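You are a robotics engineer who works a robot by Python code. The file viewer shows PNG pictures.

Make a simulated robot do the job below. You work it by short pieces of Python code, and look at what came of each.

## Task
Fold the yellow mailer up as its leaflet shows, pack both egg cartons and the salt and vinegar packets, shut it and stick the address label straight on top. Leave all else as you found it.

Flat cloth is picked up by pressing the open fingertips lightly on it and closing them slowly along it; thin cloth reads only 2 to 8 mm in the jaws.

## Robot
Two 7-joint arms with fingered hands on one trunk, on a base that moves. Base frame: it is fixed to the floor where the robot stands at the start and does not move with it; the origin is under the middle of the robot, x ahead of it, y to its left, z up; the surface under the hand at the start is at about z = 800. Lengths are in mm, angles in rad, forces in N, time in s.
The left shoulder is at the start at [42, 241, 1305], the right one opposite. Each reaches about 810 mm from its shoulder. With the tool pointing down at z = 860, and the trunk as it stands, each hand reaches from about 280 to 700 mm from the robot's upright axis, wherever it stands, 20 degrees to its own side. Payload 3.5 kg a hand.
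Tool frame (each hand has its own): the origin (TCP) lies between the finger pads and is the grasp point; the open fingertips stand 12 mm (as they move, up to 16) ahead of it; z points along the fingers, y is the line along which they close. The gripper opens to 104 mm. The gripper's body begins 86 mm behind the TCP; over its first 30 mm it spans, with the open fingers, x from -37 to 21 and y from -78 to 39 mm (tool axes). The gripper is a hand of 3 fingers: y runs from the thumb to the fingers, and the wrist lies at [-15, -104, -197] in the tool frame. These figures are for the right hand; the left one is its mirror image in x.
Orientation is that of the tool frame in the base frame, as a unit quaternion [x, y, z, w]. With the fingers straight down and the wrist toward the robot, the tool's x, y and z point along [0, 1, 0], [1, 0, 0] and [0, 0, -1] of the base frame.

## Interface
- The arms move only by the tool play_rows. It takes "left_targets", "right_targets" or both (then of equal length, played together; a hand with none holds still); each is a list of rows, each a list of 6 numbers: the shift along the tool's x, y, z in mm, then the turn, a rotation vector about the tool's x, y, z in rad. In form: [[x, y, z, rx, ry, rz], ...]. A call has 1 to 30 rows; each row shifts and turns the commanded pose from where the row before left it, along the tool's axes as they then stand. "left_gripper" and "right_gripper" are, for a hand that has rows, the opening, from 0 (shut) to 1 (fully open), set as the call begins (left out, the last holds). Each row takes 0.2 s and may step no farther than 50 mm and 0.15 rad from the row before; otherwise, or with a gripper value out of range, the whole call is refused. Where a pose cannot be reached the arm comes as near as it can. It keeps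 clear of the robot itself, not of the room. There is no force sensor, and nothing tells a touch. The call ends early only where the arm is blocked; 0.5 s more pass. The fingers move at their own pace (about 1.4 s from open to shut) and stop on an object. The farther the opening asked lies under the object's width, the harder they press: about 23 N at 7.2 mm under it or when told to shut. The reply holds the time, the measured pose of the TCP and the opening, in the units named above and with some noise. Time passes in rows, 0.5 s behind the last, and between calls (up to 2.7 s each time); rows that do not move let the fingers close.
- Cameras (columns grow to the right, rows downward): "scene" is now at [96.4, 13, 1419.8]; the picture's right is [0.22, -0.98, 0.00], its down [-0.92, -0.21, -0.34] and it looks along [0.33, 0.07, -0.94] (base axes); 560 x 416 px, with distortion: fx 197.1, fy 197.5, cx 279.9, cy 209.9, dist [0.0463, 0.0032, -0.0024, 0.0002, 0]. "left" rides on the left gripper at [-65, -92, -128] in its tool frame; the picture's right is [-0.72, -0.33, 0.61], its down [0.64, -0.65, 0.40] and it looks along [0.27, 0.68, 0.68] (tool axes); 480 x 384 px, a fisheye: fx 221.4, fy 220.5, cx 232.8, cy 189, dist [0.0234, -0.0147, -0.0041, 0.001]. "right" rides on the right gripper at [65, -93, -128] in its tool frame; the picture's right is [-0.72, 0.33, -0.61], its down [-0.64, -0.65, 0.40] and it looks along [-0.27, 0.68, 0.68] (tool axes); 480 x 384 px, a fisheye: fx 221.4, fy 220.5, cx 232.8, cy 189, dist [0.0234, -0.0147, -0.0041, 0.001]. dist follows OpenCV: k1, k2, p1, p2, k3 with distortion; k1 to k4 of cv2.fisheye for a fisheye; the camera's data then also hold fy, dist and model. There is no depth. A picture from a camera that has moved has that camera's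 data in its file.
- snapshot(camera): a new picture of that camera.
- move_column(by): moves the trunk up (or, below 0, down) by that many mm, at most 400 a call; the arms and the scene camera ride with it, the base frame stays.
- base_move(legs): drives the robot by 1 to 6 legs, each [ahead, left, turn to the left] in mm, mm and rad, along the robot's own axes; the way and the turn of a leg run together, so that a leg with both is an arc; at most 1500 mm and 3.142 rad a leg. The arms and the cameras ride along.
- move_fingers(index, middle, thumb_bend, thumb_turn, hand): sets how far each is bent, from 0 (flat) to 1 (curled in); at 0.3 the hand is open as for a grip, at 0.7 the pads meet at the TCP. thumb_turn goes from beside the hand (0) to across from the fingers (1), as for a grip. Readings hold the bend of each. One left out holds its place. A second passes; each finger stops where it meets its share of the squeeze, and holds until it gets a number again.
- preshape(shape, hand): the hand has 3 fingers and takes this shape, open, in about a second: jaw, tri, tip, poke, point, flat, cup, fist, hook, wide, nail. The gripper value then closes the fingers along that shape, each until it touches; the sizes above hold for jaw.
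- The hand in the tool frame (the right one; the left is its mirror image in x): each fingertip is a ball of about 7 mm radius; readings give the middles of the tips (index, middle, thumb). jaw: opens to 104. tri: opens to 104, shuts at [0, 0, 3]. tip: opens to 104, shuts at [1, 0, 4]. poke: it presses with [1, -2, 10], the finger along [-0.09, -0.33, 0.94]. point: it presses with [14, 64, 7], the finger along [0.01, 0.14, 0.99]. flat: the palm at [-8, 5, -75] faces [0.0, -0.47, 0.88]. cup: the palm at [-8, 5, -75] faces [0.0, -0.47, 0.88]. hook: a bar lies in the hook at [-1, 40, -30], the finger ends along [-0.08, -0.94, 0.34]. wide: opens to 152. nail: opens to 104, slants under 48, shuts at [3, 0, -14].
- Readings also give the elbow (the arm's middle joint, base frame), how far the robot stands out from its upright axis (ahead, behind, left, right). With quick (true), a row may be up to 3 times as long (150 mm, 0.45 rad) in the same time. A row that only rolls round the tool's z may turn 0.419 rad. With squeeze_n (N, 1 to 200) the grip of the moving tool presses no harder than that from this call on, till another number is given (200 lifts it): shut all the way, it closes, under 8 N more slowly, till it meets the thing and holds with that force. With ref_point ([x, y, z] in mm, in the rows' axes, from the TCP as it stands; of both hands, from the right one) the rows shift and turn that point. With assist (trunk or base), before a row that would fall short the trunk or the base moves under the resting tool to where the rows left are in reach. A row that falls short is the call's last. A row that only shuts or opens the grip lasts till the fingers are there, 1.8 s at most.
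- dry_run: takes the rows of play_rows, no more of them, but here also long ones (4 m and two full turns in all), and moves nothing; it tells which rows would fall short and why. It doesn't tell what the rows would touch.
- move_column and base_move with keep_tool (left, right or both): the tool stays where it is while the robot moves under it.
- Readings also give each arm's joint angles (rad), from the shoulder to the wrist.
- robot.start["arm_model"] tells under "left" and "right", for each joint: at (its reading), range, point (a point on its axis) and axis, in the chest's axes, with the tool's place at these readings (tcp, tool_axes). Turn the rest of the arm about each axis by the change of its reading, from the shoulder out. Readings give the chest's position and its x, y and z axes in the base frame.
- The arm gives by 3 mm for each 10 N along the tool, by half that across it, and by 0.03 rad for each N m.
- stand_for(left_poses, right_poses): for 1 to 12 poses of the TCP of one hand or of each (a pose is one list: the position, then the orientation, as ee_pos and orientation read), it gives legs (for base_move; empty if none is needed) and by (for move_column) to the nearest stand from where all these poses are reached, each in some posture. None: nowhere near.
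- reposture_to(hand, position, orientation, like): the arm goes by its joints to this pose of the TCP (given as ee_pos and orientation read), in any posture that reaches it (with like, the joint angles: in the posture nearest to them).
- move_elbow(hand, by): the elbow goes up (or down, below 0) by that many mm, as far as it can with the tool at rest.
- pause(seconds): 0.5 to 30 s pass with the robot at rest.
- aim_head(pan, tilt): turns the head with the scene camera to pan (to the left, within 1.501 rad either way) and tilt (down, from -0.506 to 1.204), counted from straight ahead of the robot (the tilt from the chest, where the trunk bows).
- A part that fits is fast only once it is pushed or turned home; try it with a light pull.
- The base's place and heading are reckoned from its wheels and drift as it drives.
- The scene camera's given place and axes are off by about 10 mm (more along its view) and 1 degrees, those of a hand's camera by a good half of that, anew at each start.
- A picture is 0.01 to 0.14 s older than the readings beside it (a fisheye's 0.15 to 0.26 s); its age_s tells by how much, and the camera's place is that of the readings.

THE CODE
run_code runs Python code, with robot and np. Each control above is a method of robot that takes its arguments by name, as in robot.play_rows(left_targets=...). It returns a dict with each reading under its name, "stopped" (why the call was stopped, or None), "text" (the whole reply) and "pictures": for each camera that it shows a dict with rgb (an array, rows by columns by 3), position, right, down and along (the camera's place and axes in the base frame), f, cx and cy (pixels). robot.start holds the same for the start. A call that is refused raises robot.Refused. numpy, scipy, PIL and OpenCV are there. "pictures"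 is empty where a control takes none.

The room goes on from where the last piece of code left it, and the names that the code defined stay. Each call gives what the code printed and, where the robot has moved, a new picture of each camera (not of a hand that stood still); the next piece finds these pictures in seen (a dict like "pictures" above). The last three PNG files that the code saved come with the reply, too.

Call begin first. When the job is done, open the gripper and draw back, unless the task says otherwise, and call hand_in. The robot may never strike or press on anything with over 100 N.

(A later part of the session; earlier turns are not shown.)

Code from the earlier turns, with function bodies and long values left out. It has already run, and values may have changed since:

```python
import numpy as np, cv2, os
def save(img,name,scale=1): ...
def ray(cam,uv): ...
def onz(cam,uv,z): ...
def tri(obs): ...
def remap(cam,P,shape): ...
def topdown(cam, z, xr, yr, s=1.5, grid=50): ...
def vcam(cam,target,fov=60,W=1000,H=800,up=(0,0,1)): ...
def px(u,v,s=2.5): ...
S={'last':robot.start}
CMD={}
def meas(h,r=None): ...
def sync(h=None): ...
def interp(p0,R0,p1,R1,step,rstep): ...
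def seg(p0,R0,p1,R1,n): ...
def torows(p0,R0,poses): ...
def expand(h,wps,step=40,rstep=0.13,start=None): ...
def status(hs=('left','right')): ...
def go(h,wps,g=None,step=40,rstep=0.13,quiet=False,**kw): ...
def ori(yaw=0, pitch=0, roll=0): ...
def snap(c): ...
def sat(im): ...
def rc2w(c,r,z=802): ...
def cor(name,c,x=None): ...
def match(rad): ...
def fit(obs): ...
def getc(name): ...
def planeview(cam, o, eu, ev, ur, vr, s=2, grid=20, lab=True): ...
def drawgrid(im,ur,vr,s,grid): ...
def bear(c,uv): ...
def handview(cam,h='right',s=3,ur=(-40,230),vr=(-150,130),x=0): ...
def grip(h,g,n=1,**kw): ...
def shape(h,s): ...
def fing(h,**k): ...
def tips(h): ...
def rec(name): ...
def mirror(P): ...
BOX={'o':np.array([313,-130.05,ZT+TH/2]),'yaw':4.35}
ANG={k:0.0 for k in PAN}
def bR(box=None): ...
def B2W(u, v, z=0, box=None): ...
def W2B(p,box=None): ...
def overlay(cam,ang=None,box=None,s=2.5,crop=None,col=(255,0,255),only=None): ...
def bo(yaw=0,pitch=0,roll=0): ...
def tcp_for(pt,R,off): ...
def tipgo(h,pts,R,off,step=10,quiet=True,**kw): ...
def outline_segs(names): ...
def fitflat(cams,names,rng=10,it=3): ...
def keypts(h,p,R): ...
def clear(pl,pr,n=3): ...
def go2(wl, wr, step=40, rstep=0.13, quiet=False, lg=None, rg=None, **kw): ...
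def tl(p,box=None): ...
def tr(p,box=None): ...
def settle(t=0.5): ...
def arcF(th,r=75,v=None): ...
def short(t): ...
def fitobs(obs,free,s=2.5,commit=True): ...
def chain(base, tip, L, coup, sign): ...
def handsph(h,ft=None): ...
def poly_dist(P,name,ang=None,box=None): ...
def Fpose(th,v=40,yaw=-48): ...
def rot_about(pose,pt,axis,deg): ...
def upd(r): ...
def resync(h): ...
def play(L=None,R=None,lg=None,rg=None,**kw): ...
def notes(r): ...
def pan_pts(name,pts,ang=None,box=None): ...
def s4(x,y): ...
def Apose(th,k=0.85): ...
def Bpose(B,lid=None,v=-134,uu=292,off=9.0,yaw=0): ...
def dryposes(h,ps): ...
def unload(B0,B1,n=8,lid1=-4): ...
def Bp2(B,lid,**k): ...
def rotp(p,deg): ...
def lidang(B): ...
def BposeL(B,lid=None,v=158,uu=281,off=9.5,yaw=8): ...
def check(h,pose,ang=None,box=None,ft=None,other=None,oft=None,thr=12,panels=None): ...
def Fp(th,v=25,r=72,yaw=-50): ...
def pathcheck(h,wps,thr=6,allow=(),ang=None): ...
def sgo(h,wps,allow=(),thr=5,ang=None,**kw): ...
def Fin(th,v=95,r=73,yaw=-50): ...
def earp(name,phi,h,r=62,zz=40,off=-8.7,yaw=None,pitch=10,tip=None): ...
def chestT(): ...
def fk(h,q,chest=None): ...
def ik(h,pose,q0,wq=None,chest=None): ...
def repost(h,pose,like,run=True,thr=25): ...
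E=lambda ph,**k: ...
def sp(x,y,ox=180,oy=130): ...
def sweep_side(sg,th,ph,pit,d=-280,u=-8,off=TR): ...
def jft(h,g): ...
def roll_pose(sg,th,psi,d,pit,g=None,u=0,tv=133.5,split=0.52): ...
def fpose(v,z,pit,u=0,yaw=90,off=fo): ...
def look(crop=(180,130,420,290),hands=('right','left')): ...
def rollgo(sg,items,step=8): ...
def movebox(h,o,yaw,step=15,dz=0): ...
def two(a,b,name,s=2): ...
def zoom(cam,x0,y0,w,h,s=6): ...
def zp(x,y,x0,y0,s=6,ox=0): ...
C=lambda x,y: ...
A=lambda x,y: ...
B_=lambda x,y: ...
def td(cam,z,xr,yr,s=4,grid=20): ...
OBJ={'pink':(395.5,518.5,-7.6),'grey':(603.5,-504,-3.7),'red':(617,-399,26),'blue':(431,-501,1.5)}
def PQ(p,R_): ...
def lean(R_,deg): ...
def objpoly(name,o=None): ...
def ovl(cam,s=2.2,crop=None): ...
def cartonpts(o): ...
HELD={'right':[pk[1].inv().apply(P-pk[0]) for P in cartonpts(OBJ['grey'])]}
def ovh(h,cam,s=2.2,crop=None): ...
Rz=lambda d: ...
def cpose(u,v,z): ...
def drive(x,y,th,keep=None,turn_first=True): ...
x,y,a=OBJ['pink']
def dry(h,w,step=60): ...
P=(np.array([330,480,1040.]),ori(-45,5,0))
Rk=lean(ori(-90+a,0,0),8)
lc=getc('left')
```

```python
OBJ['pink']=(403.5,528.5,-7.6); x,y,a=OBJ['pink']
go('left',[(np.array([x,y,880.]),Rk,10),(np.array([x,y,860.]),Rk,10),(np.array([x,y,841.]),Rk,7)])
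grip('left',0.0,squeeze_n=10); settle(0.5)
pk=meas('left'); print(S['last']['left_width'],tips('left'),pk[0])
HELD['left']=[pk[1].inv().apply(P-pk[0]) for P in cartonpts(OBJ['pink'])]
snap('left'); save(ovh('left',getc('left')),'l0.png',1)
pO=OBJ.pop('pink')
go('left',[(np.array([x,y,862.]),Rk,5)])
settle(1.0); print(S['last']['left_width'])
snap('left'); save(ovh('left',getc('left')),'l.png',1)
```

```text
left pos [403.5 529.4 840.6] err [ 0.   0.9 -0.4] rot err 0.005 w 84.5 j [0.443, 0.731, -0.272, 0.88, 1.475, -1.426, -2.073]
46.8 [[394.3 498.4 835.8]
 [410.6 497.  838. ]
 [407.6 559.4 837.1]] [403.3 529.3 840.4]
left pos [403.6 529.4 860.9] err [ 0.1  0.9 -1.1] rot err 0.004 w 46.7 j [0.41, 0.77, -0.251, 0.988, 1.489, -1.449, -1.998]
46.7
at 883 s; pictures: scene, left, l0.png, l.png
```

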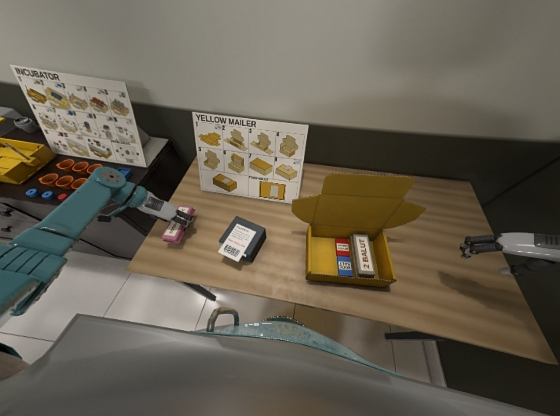

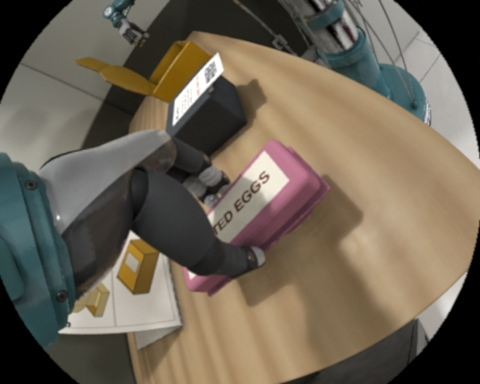

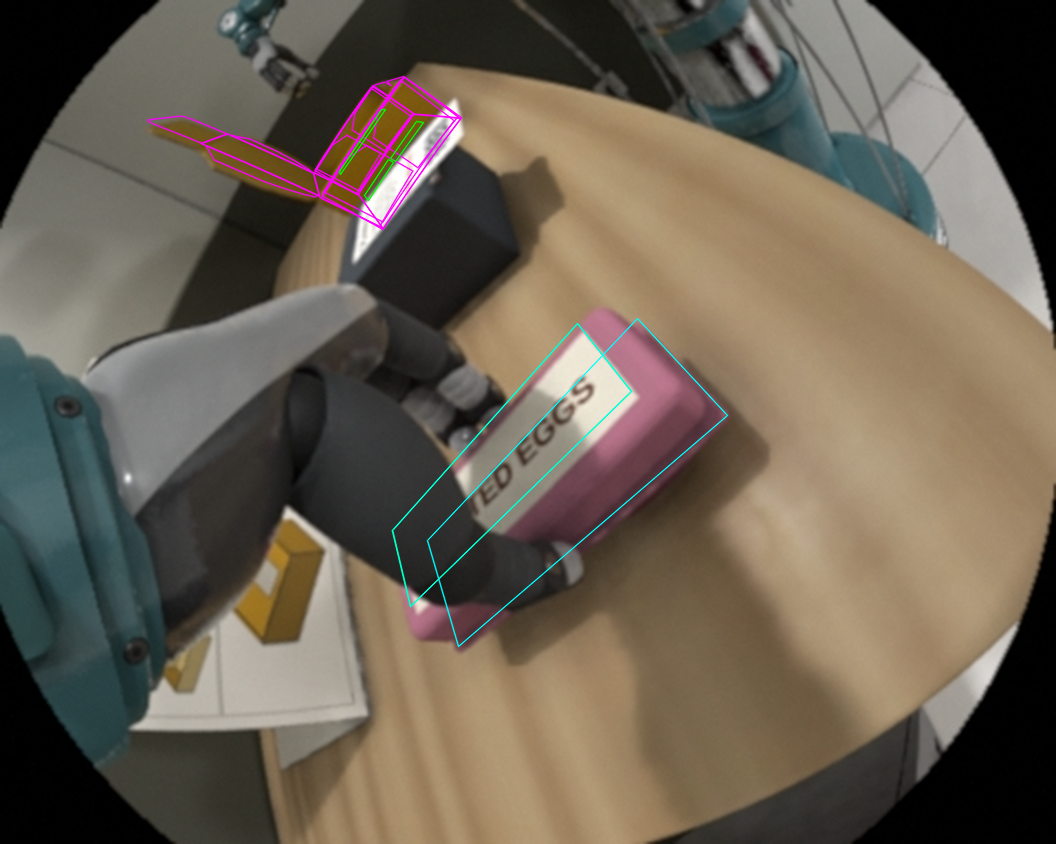

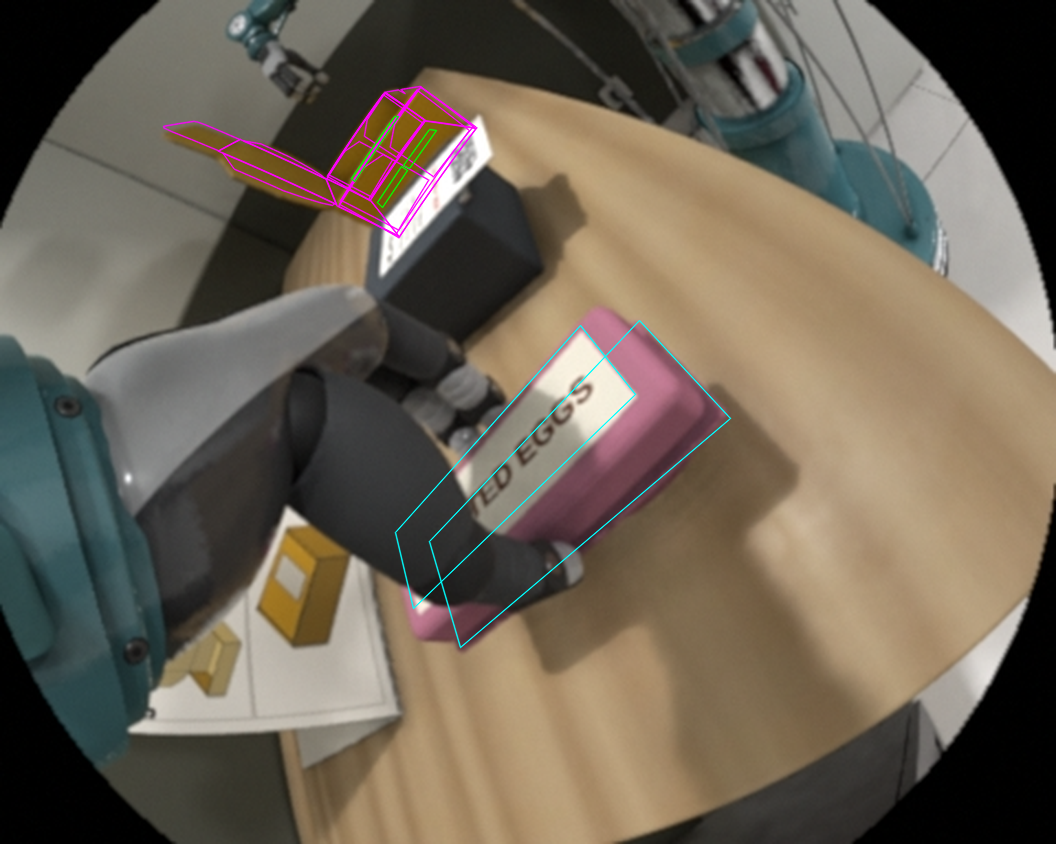

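```python
cg=pk[1].inv().apply(np.array([403.5,528.8,800.])-pk[0])
Rp=Rz(BOX['yaw']+7.6)*Rk
w=[(np.array([x,y,900.]),Rk,15),(np.array([x-20,y-20,965.]),Rk,20),cpose(-12,300,122)+(22,),cpose(-12,120,108)+(20,)]
print(pathcheck('left',w,thr=25),dry('left',w))
go('left',w); settle(0.7)
snap('left'); snap('scene'); save(ovh('left',getc('left')),'l.png',1); save(ovh('left',getc('scene'),6,(280,160,440,300)),'s.png',1)
```

```text
{} ok
left pos [308.4  69.  948.7] err [ 0.8 -0.5  0.3] rot err 0.006 w 46.7 j [0.469, 0.188, -0.862, 1.829, 0.672, -1.316, -0.541]
at 890 s; pictures: scene, left, l.png, s.png
```

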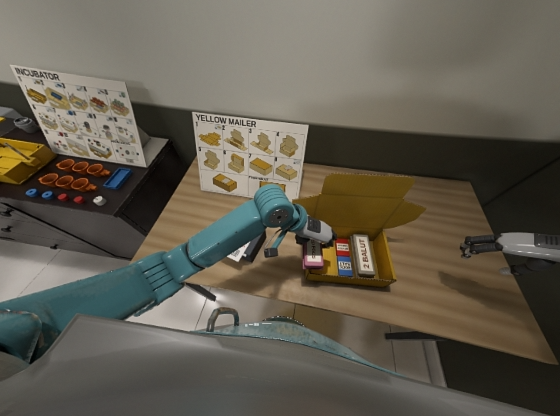

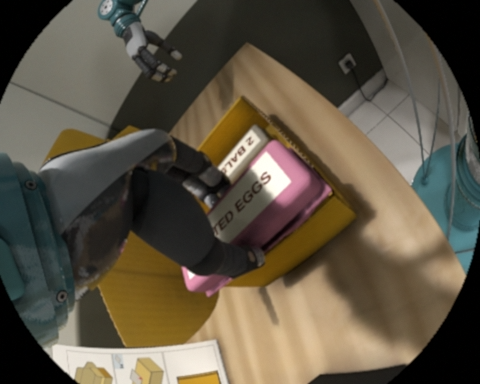

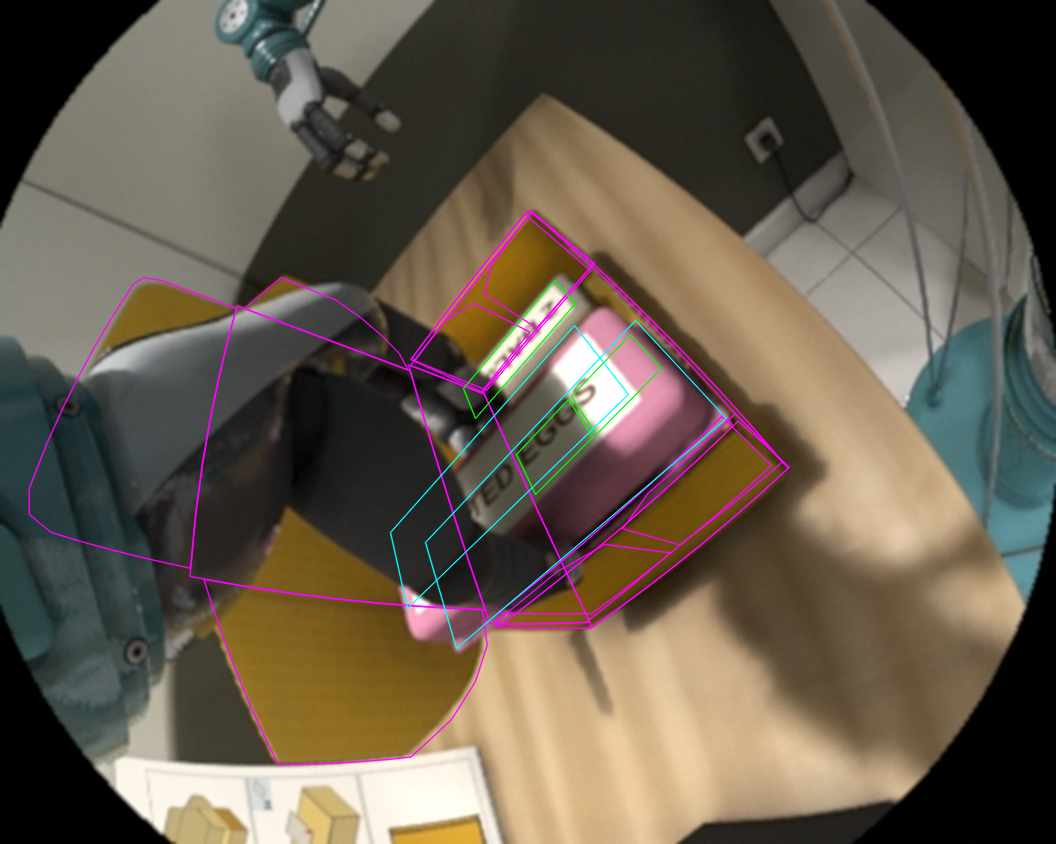

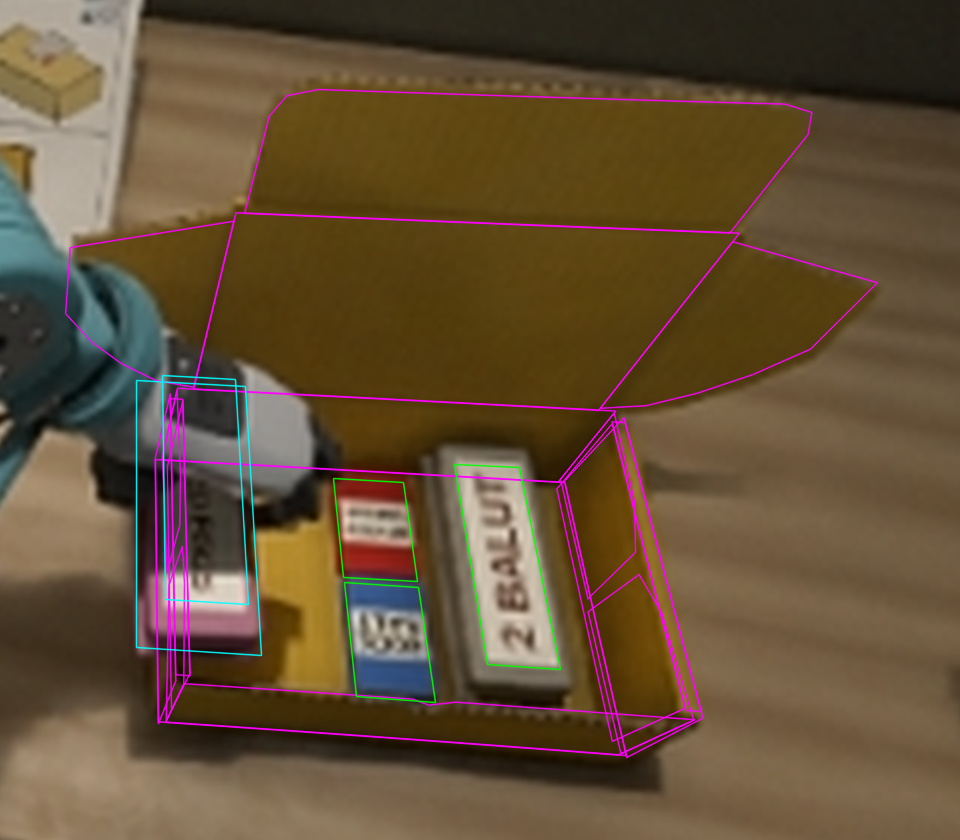

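```python
w=[cpose(2,55,102)+(15,),cpose(2.5,55,50)+(10,),cpose(3,55,14)+(7,)]
print(pathcheck('left',w,thr=12),dry('left',w))
go('left',w); settle(0.7)
snap('left'); snap('scene'); save(ovh('left',getc('left')),'l.png',1); save(ovh('left',getc('scene'),6,(280,160,440,300)),'s.png',1)
print([W2B(q) for q in meas('left')[0]+meas('left')[1].apply(HELD['left'][1])])
```

```text
{'th2-bL': 9.8, 'th2-IL': 9.7, 'th3-bL': 11.8, 'th3-IL': 11.7, 'th2-eFL': 11.4} ok
left pos [322.4   3.8 854.6] err [ 0.6 -0.5  0.2] rot err 0.003 w 46.6 j [0.496, -0.016, -0.951, 1.314, 0.63, -0.991, -0.691]
[array([73. , 82.5, 41.5]), array([73.1, 26.5, 41.3]), array([-65.9,  26.5,  41.1]), array([-66. ,  82.5,  41.3])]
at 894 s; pictures: scene, left, l.png, s.png
```

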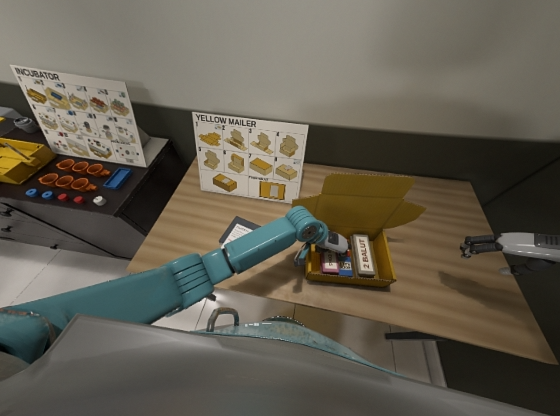

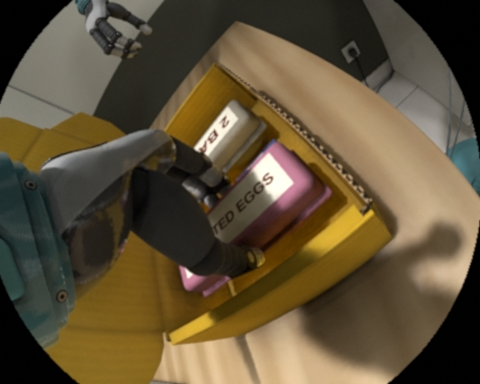

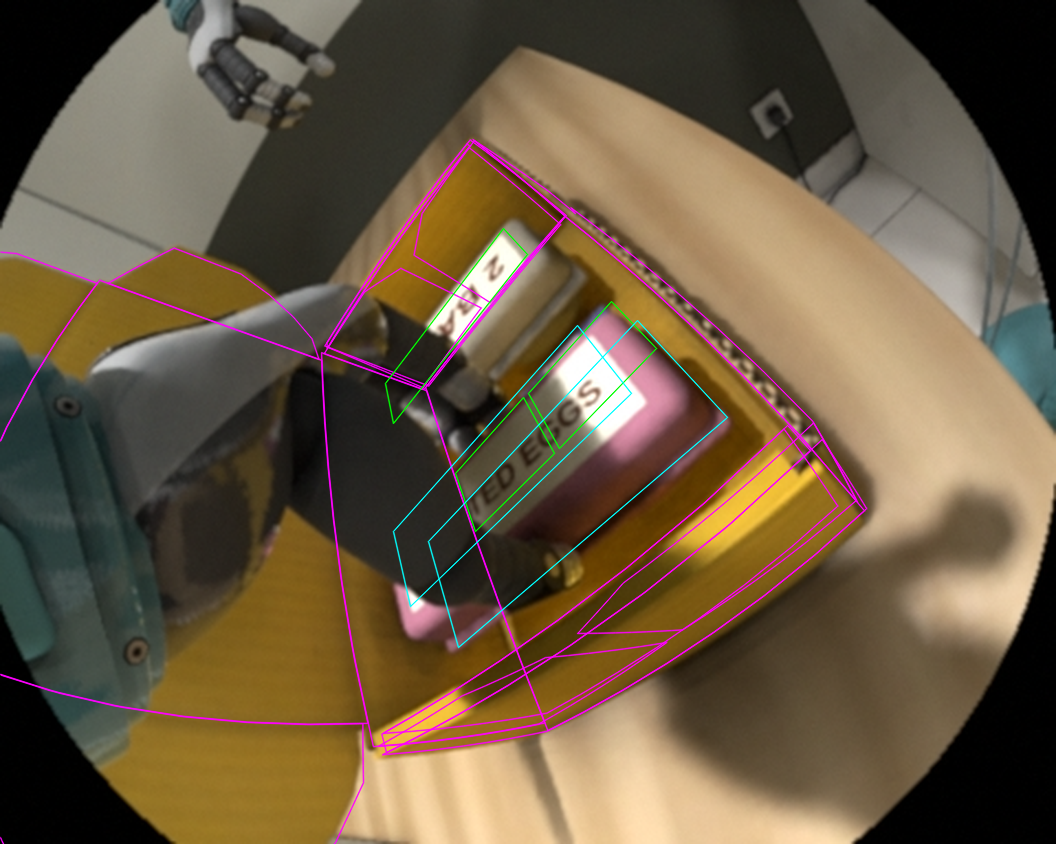

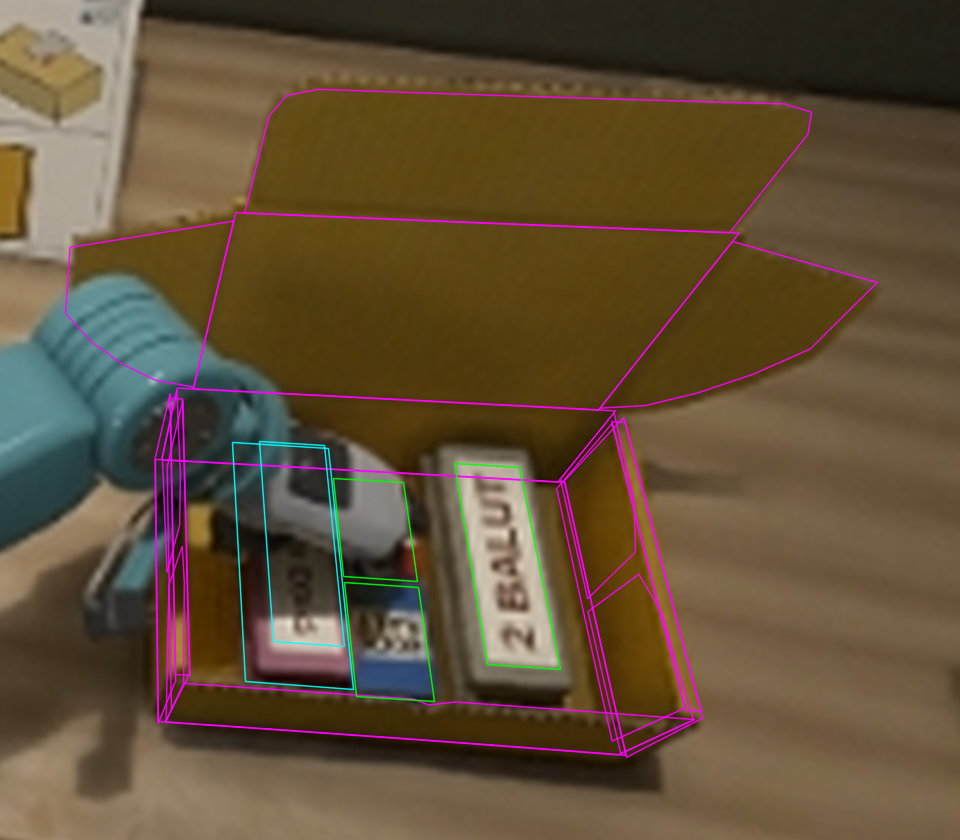

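```python
go('left',[cpose(4.5,55.5,5)+(3,),cpose(5,55.5,1.8)+(2,)])
grip('left',0.56)
p,R_=CMD['left']
go('left',[(p+[0,0,15],R_,5),(p+[0,0,45],R_,10),(p+[0,0,85],R_,20)])
go('left',[(B2W(-20,150,170),Rp)])
OBJ['pink']=tuple(B2W(5,55,0)[:2])+(BOX['yaw'],)
settle(0.5); snap('left'); snap('scene'); save(ovl(getc('left')),'l.png',1); save(ovl(getc('scene'),6,(280,160,440,300)),'s.png',1)
```

```text
left pos [323.3   4.7 842.7] err [-0.5 -0.1  0.5] rot err 0.003 w 46.6 j [0.497, -0.023, -0.951, 1.264, 0.644, -0.955, -0.719]
left pos [324.5   5.6 926. ] err [ 0.7  0.8 -1.2] rot err 0.002 w 58.3 j [0.548, 0.014, -0.923, 1.539, 0.628, -1.199, -0.569]
left pos [298.9 100.6 970. ] err [-1.4  1.4  0. ] rot err 0.002 w 58.5 j [0.473, 0.298, -0.85, 1.977, 0.737, -1.353, -0.487]
at 901 s; pictures: scene, left, l.png, s.png
```

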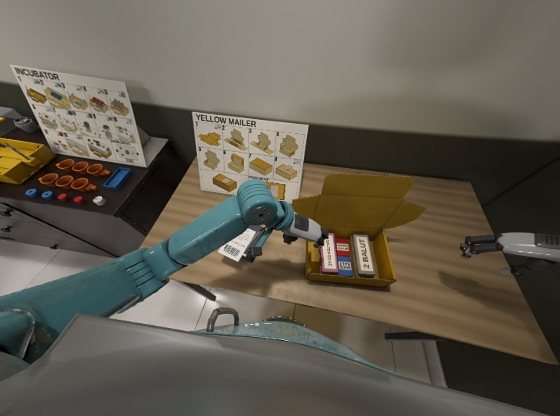

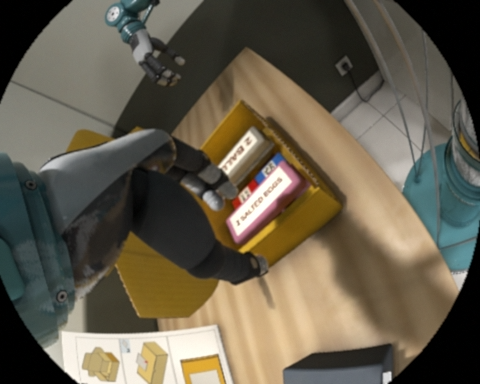

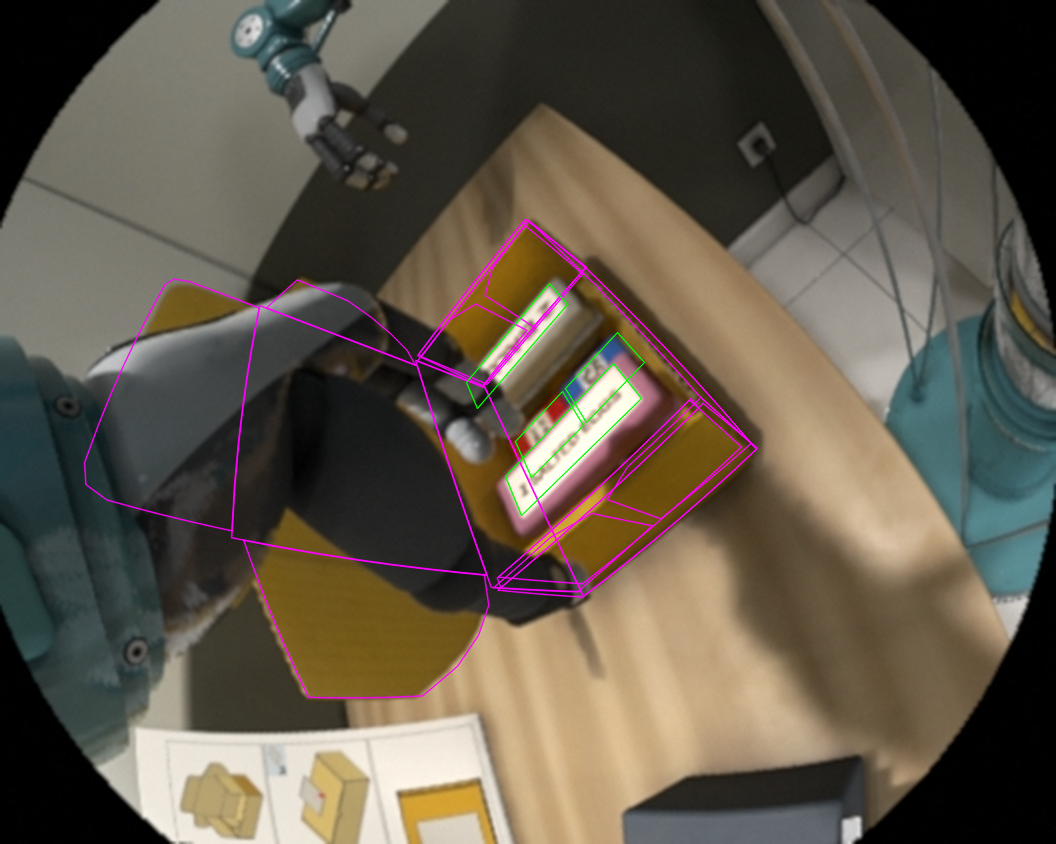

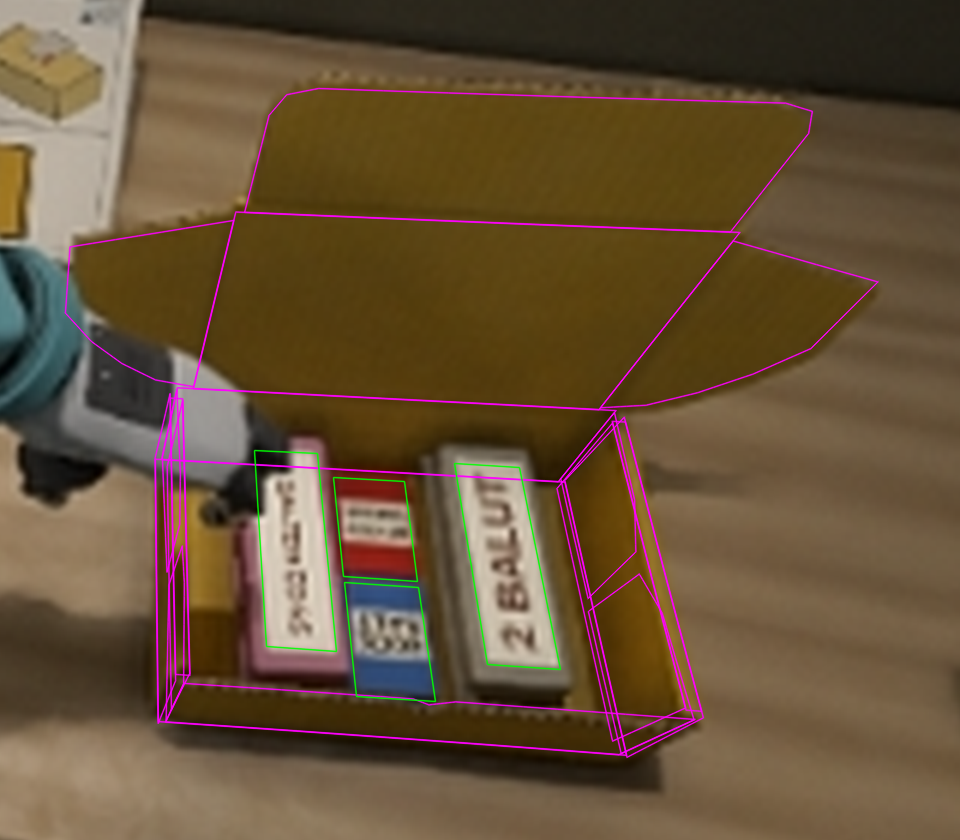

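```python
go('left',[(B2W(-30,200,190),bo(-70,10))])
drive(-105,-55,0.0,keep='both')
upd(robot.aim_head(pan=0.0,tilt=1.0))
shape('left','point'); 
go('right',[(B2W(-40,-210,180),bo(60,0))])
settle(1.0)
print(S['last']['left_fingertips'],S['last']['chest position'])
snap('scene'); snap('left'); snap('right')
save(ovl(getc('scene'),5,(190,130,380,290)),'s.png',1); save(ovl(getc('left')),'l.png',1); save(ovl(getc('right')),'r.png',1)
```

```text
left pos [291.5 150.4 989.8] err [ 0.6  1.  -0.2] rot err 0.006 w 58.5 j [0.236, 0.449, -0.628, 2.203, 0.731, -1.23, -0.241]
None [-104.7, -56.3, -0.004] [293.9 148.2 989.3] [ 269.4 -341.8  981. ]
right pos [ 275.  -258.2  980.3] err [-0.9  2.3  0.3] rot err 0.006 w 56.7 j [0.154, 0.522, -0.154, 2.08, 0.958, -1.494, -0.555]
[[-14.9, 63.3, 0.2], [9.2, -7.6, -57.8], [-19.1, 30.1, -27.3]] [-84.5, -55.4, 1335.5]
at 913 s; pictures: scene, right, left, s.png, l.png, r.png
```

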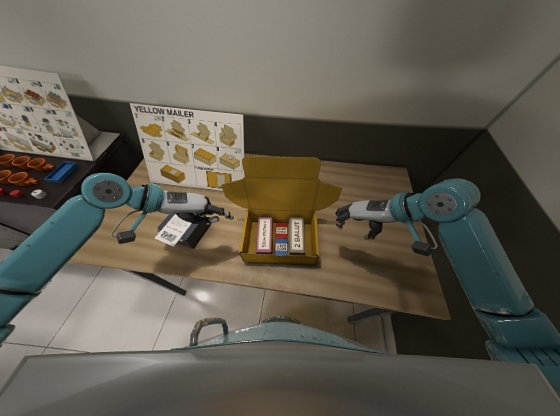

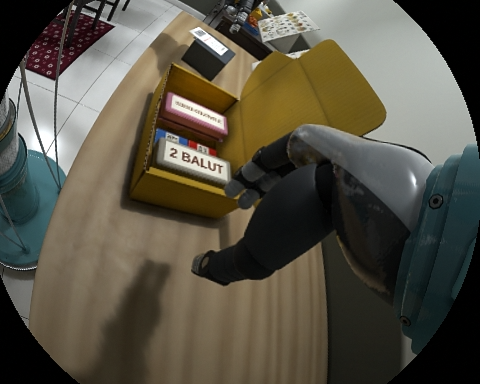

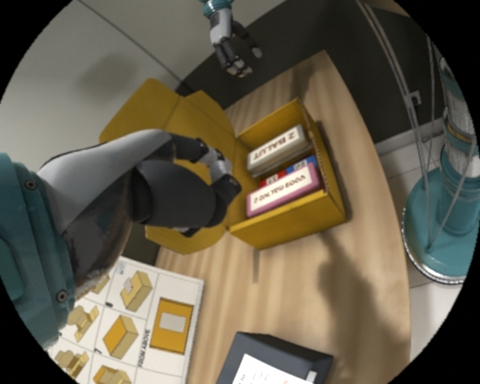

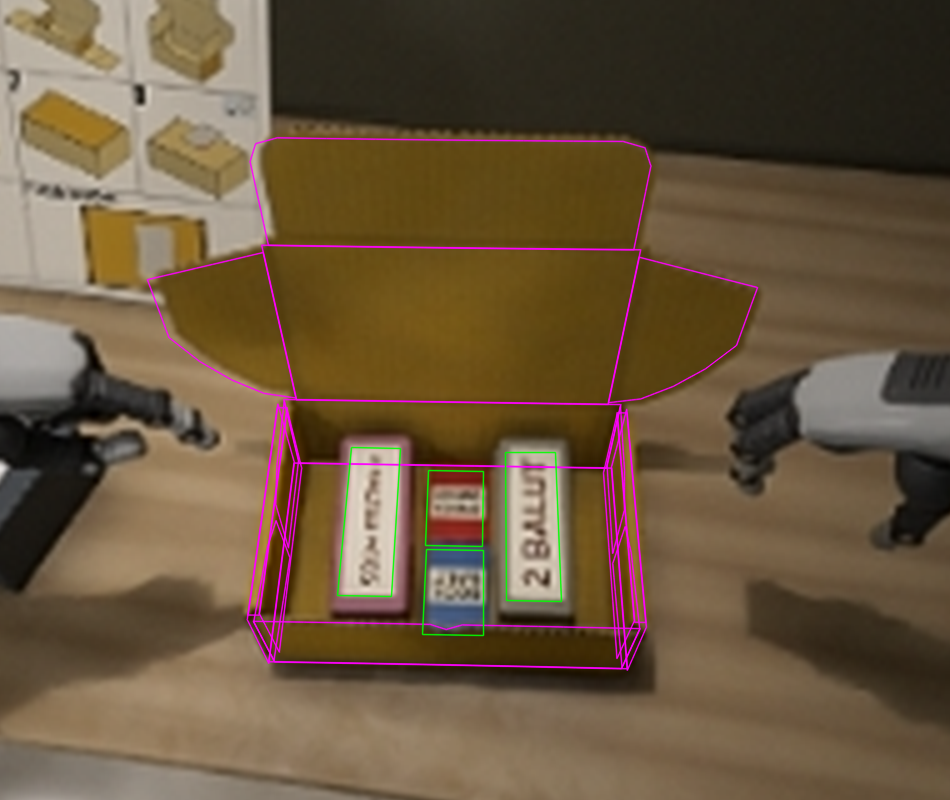

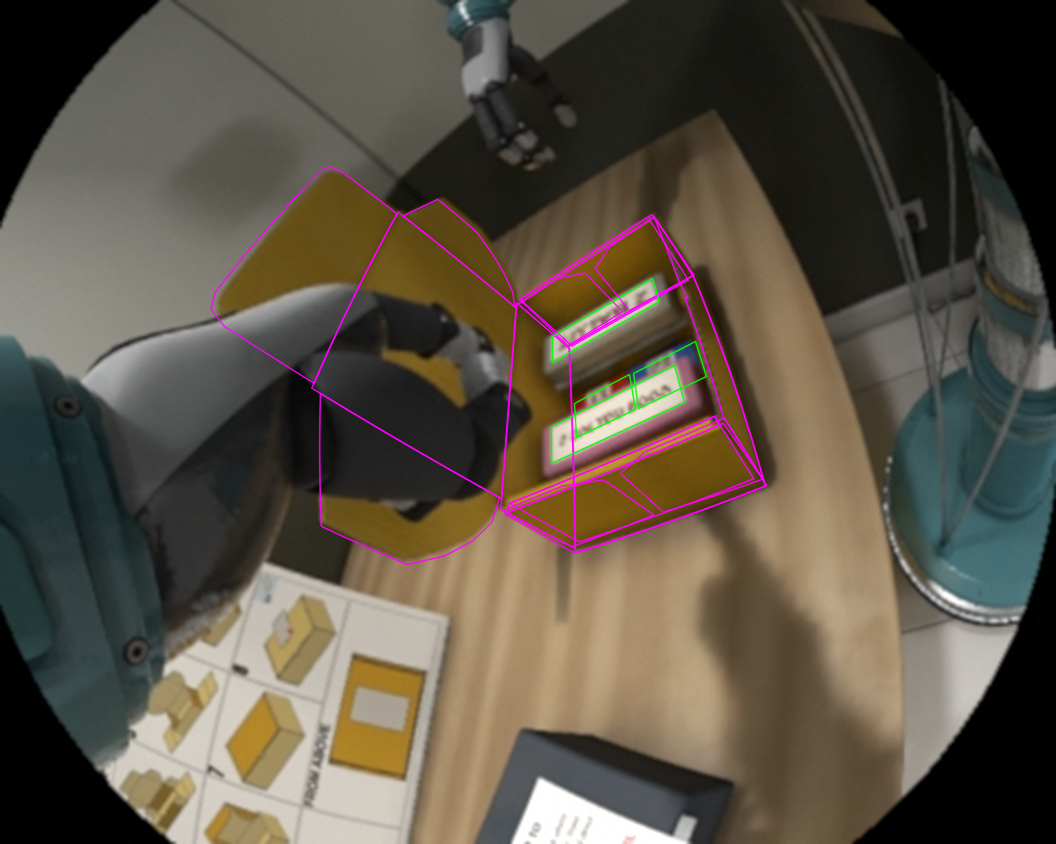

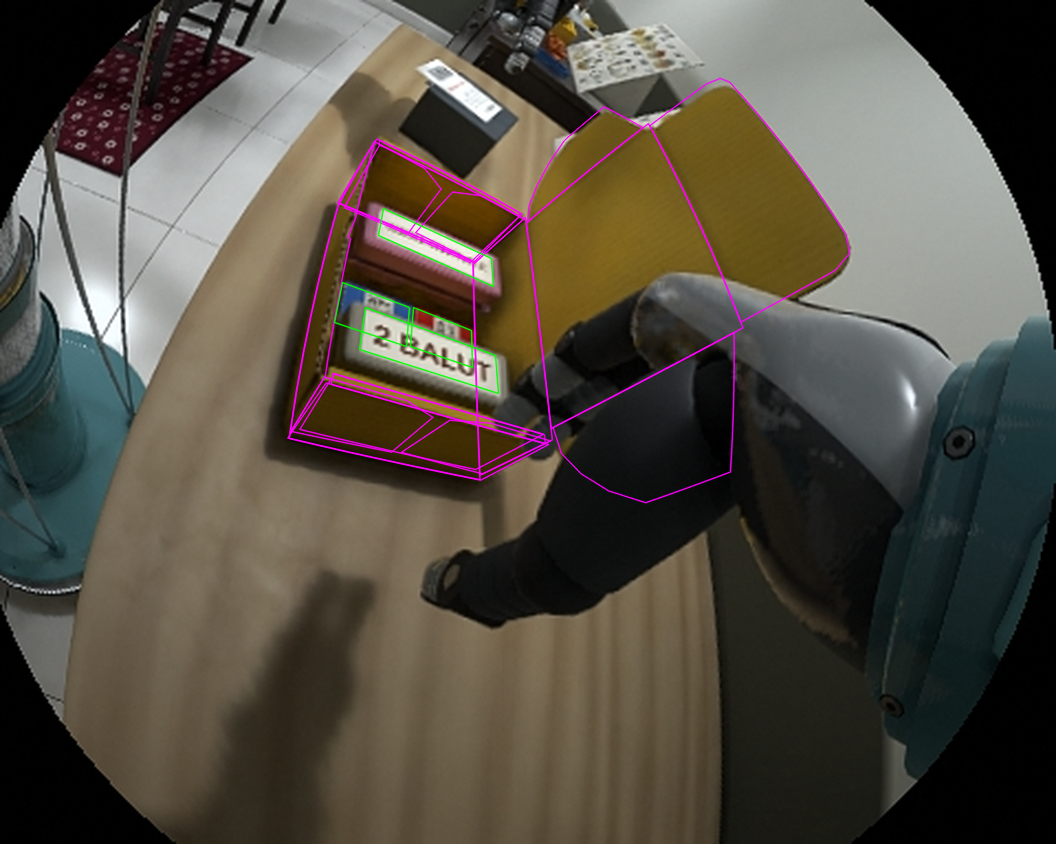

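```python
ANG['lid']=-1.5
PIL_=np.array(S['last']['left_fingertips'][0])
def flap_pose(sg,beta,lid=None,s=97,hh=60,pit=30,off=None,gap=0,ln=0):
    k='dL' if sg>0 else 'dR'
    a=dict(ANG); a[k]=beta
    if lid is not None: a['lid']=lid
    p=pan_pts(k,[(163+s,sg*(111+hh),-8.4-gap)],a)[0]
    R_=lean(bo(-sg*90,pit),sg*ln)
    return (tcp_for(p,R_,off),R_),a,p
PH=(B2W(-80.5,0,62),bo(3,0))
print(check('right',PH,ANG,ft=jft('right',0.3),thr=12))
wH=[(B2W(-70,-60,135),bo(25,0)),(B2W(-80.5,0,112),bo(3,0)),PH+(12,)]
print(dry('right',wH))
ps=[]
for b in (0,15,30,45,60,75,92):
    P,a,p=flap_pose(1,b,off=PIL_); ps.append(P)
    print(b,W2B(p),check('left',P,a,other=PH,oft=jft('right',0),thr=12))
P0=flap_pose(1,0,off=PIL_,gap=12)[0]; Pa=flap_pose(1,0,off=PIL_,gap=12,hh=110)[0]
wA=[(Pa[0]+[-90,0,20],Pa[1]),Pa,P0+(15,)]
print(pathcheck('left',wA,thr=20),dry('left',wA+ps))
```

```text
{}
ok
0 [ 99.4 171.  181.3] {'idx2-dL': -2.0, 'idx3-dL': -0.9, 'idx1-dL': 4.9}
15 [ 83.6 171.1 182.6] {'idx3-dL': -0.2, 'idx2-dL': -0.0, 'idx1-dL': 8.3}
30 [ 68.4 167.2 183.8] {'idx3-dL': -0.2, 'idx2-dL': 1.3}
45 [ 54.6 159.4 184.8] {'idx3-dL': -0.2, 'idx2-dL': 2.5}
60 [ 43.4 148.3 185.7] {'idx3-dL': -0.2, 'idx2-dL': 3.4}
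75 [ 35.4 134.6 186.4] {'idx3-dL': -0.2, 'idx2-dL': 4.0}
92 [ 30.9 117.3 186.7] {'idx3-dL': -0.2, 'idx2-dL': 4.3}
{'idx3-dL': 11.1, 'idx2-dL': 10.0, 'idx1-dL': 13.4} left hand would fall short: row 4, 5, 6, 7, 8 (row 4: the arm is stretched; short by 14.0 mm and 0.0 rad; another posture of the arm reaches the last pose; with assist th
at 913 s; pictures: scene
```

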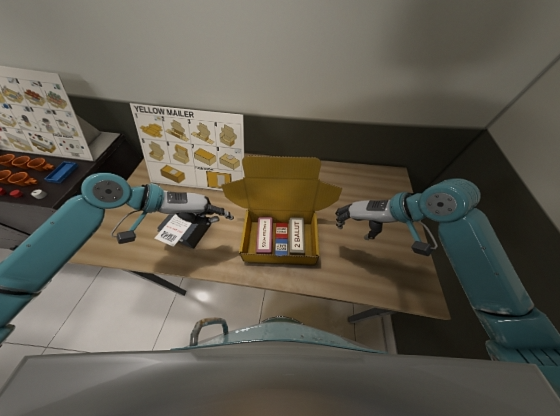

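```python
for pits in ((20,22,24,26,28,30,30),(12,15,20,24,28,30,30)):
    ps=[flap_pose(1,b,off=PIL_,pit=pt_)[0] for b,pt_ in zip((0,15,30,45,60,75,92),pits)]
    P0=flap_pose(1,0,off=PIL_,gap=10,pit=pits[0])[0]
    wA=[(P0[0]+[-80,10,75],P0[1]),(P0[0]+[0,10,70],P0[1]),P0+(15,)]
    print(pathcheck('left',wA,thr=20),dry('left',wA+ps))
```

```text
{'idx3-dL': 7.6, 'idx2-dL': 7.5, 'idx1-dL': 11.9} left hand would fall short: row 6, 7 (row 6: the arm is stretched; short by 36.0 mm and 0.0 rad; another posture of the arm reaches the last pose; with assist the robot l
{'idx3-dL': 7.6, 'idx2-dL': 7.4, 'idx1-dL': 11.8, 'th3-dL': 17.8} ok
at 913 s; pictures: scene
```

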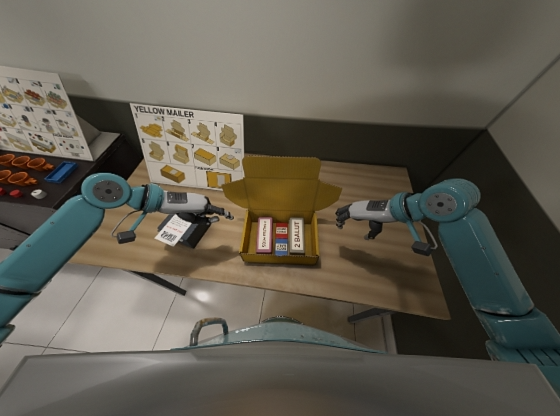

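```python
upd(robot.move_column(by=-45,keep_tool='both')); CMD['left']=meas('left'); CMD['right']=meas('right')
pits=(16,18,21,24,28,30,30)
ps=[flap_pose(1,b,off=PIL_,pit=pt_)[0] for b,pt_ in zip((0,15,30,45,60,75,92),pits)]
P0=flap_pose(1,0,off=PIL_,gap=10,pit=pits[0])[0]
wA=[(P0[0]+[-80,10,75],P0[1]),(P0[0]+[0,10,70],P0[1]),P0+(15,)]
d1=dry('left',wA+ps); d2=dry('right',wH); print(d1,d2)
if d1=='ok' and d2=='ok':
    grip('right',0.3)
    go('right',wH)
    grip('right',0,squeeze_n=20)
    go('right',[(PH[0]-[0,0,3.5],PH[1],2)])
    go('left',wA)
    snap('scene'); snap('left'); snap('right')
    save(ovl(getc('scene'),5,(180,110,390,290)),'s.png',1); save(ovl(getc('left')),'l.png',1); save(ovl(getc('right')),'r.png',1)
```

```text
ok ok
right pos [238.6 -48.2 862.7] err [0.6 1.8 0.7] rot err 0.008 w 29.9 j [0.12, 0.04, -0.925, 1.932, -0.424, -1.503, 0.836]
right pos [238.4 -47.3 861.1] err [0.4 2.7 2.6] rot err 0.009 w 0.1 j [0.119, 0.042, -0.923, 1.929, -0.426, -1.496, 0.84]
left pos [442.9 179.7 964.2] err [-2.7  0.3  0.9] rot err 0.004 w 96.2 j [1.018, 0.454, -0.501, 0.719, 1.588, -1.613, -1.611]
at 924 s; pictures: scene, right, left, s.png, l.png, r.png
```

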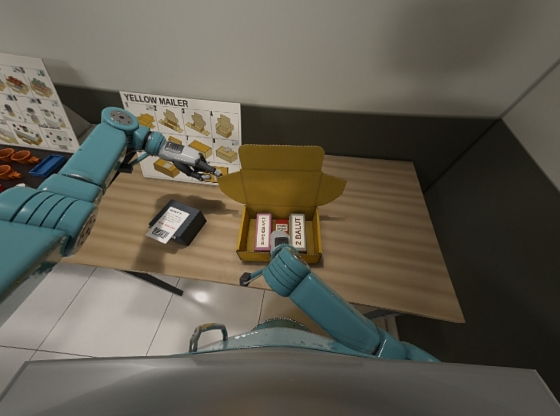

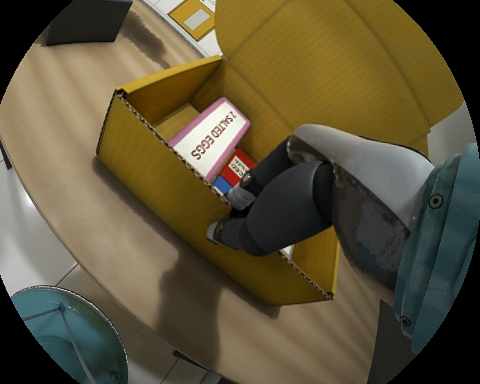

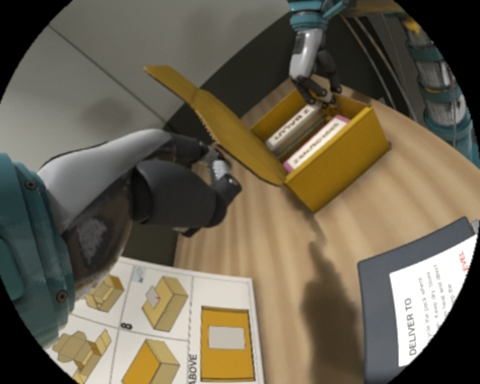

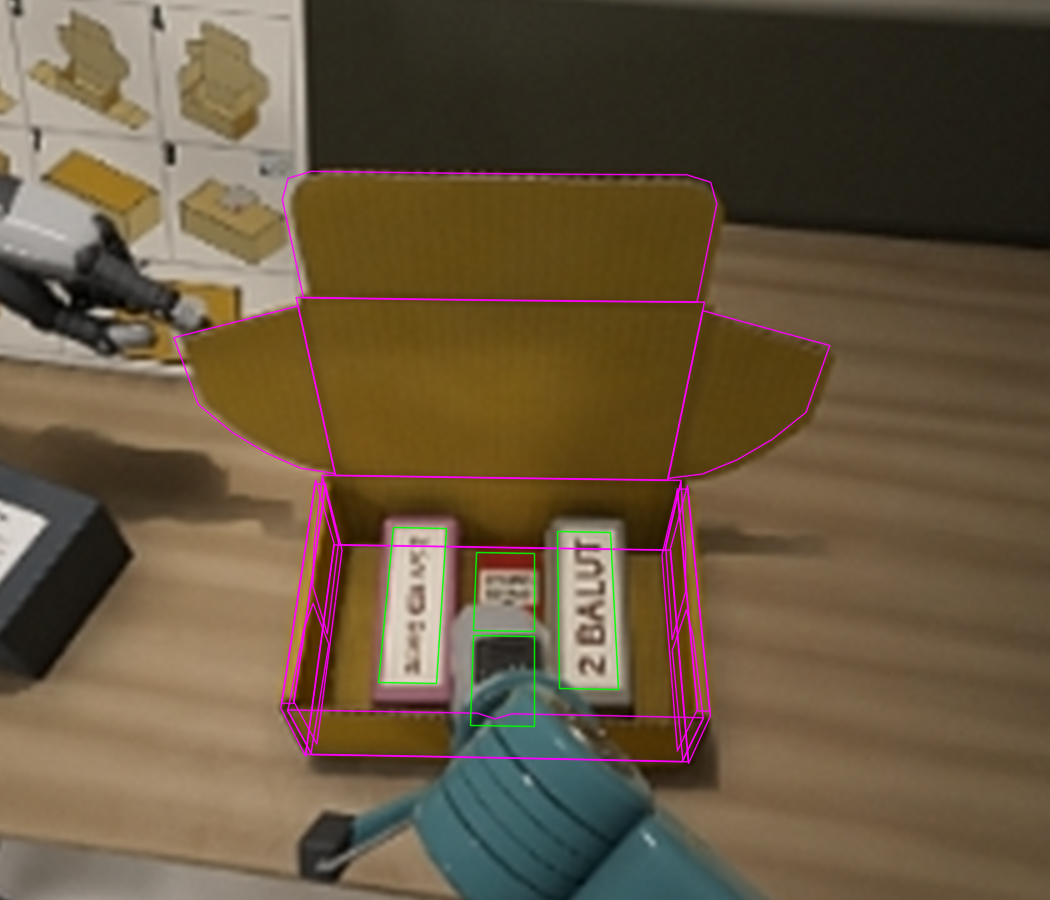

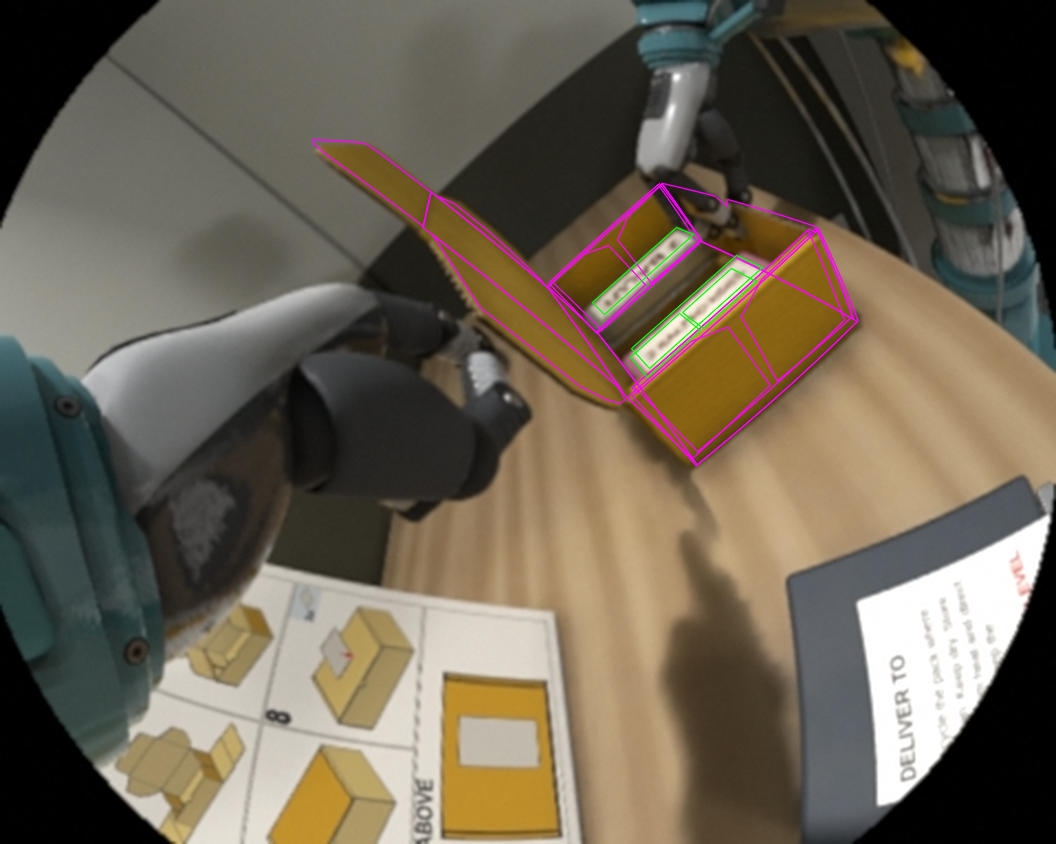

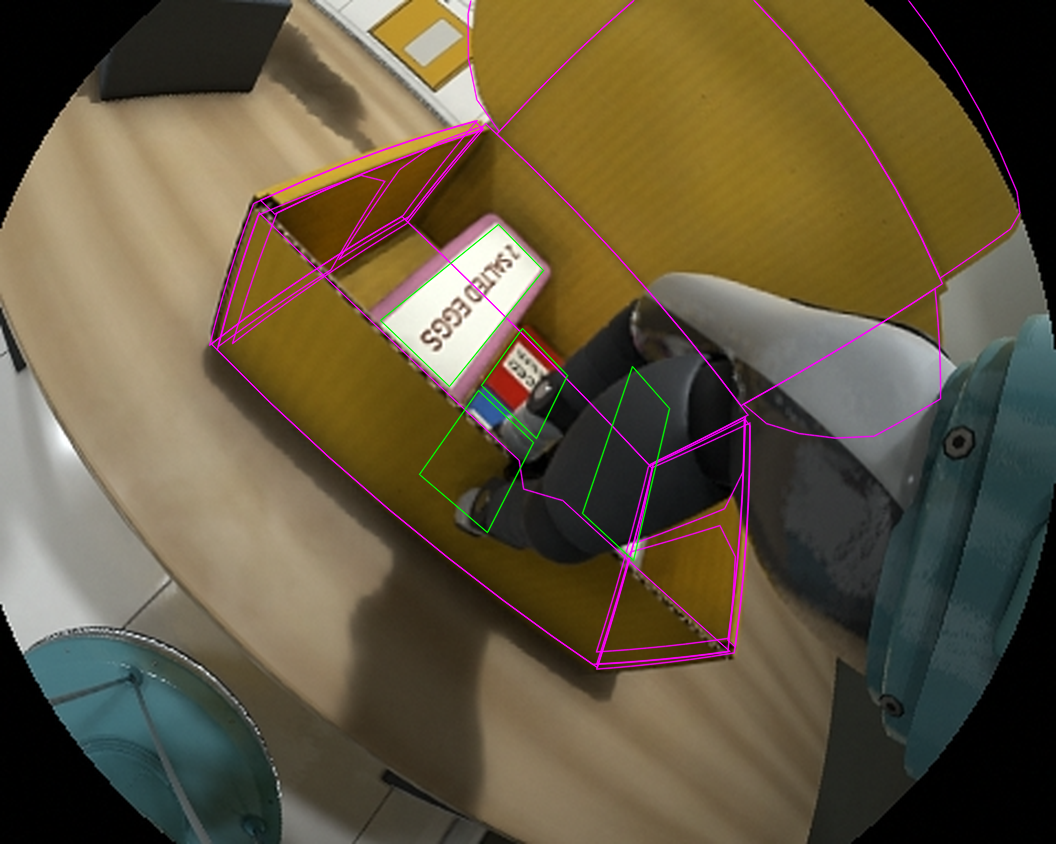

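```python
go('left',[(p,R_,7) for p,R_ in ps[:4]])
ANG['dL']=45
def look2(crop=(180,110,390,290),hands=('left','right')):
    snap('scene'); save(overlay(getc('scene'),ANG,s=5,crop=crop),'s.png',1)
    for h in hands: snap(h); save(overlay(getc(h),ANG,s=2.2),h[0]+'.png',1)
settle(0.5); look2(); print(S['last']['left_fingertips'])
```

```text
left pos [388.  166.5 959.9] err [-2.7  1.1  0.6] rot err 0.004 w 96.2 j [0.731, 0.557, -0.374, 1.101, 1.724, -1.578, -1.491]
[[-12.4, 62.5, -1.6], [9.2, -7.6, -57.8], [-19.1, 30.1, -27.3]]
at 927 s; pictures: scene, left, s.png, l.png, r.png
```

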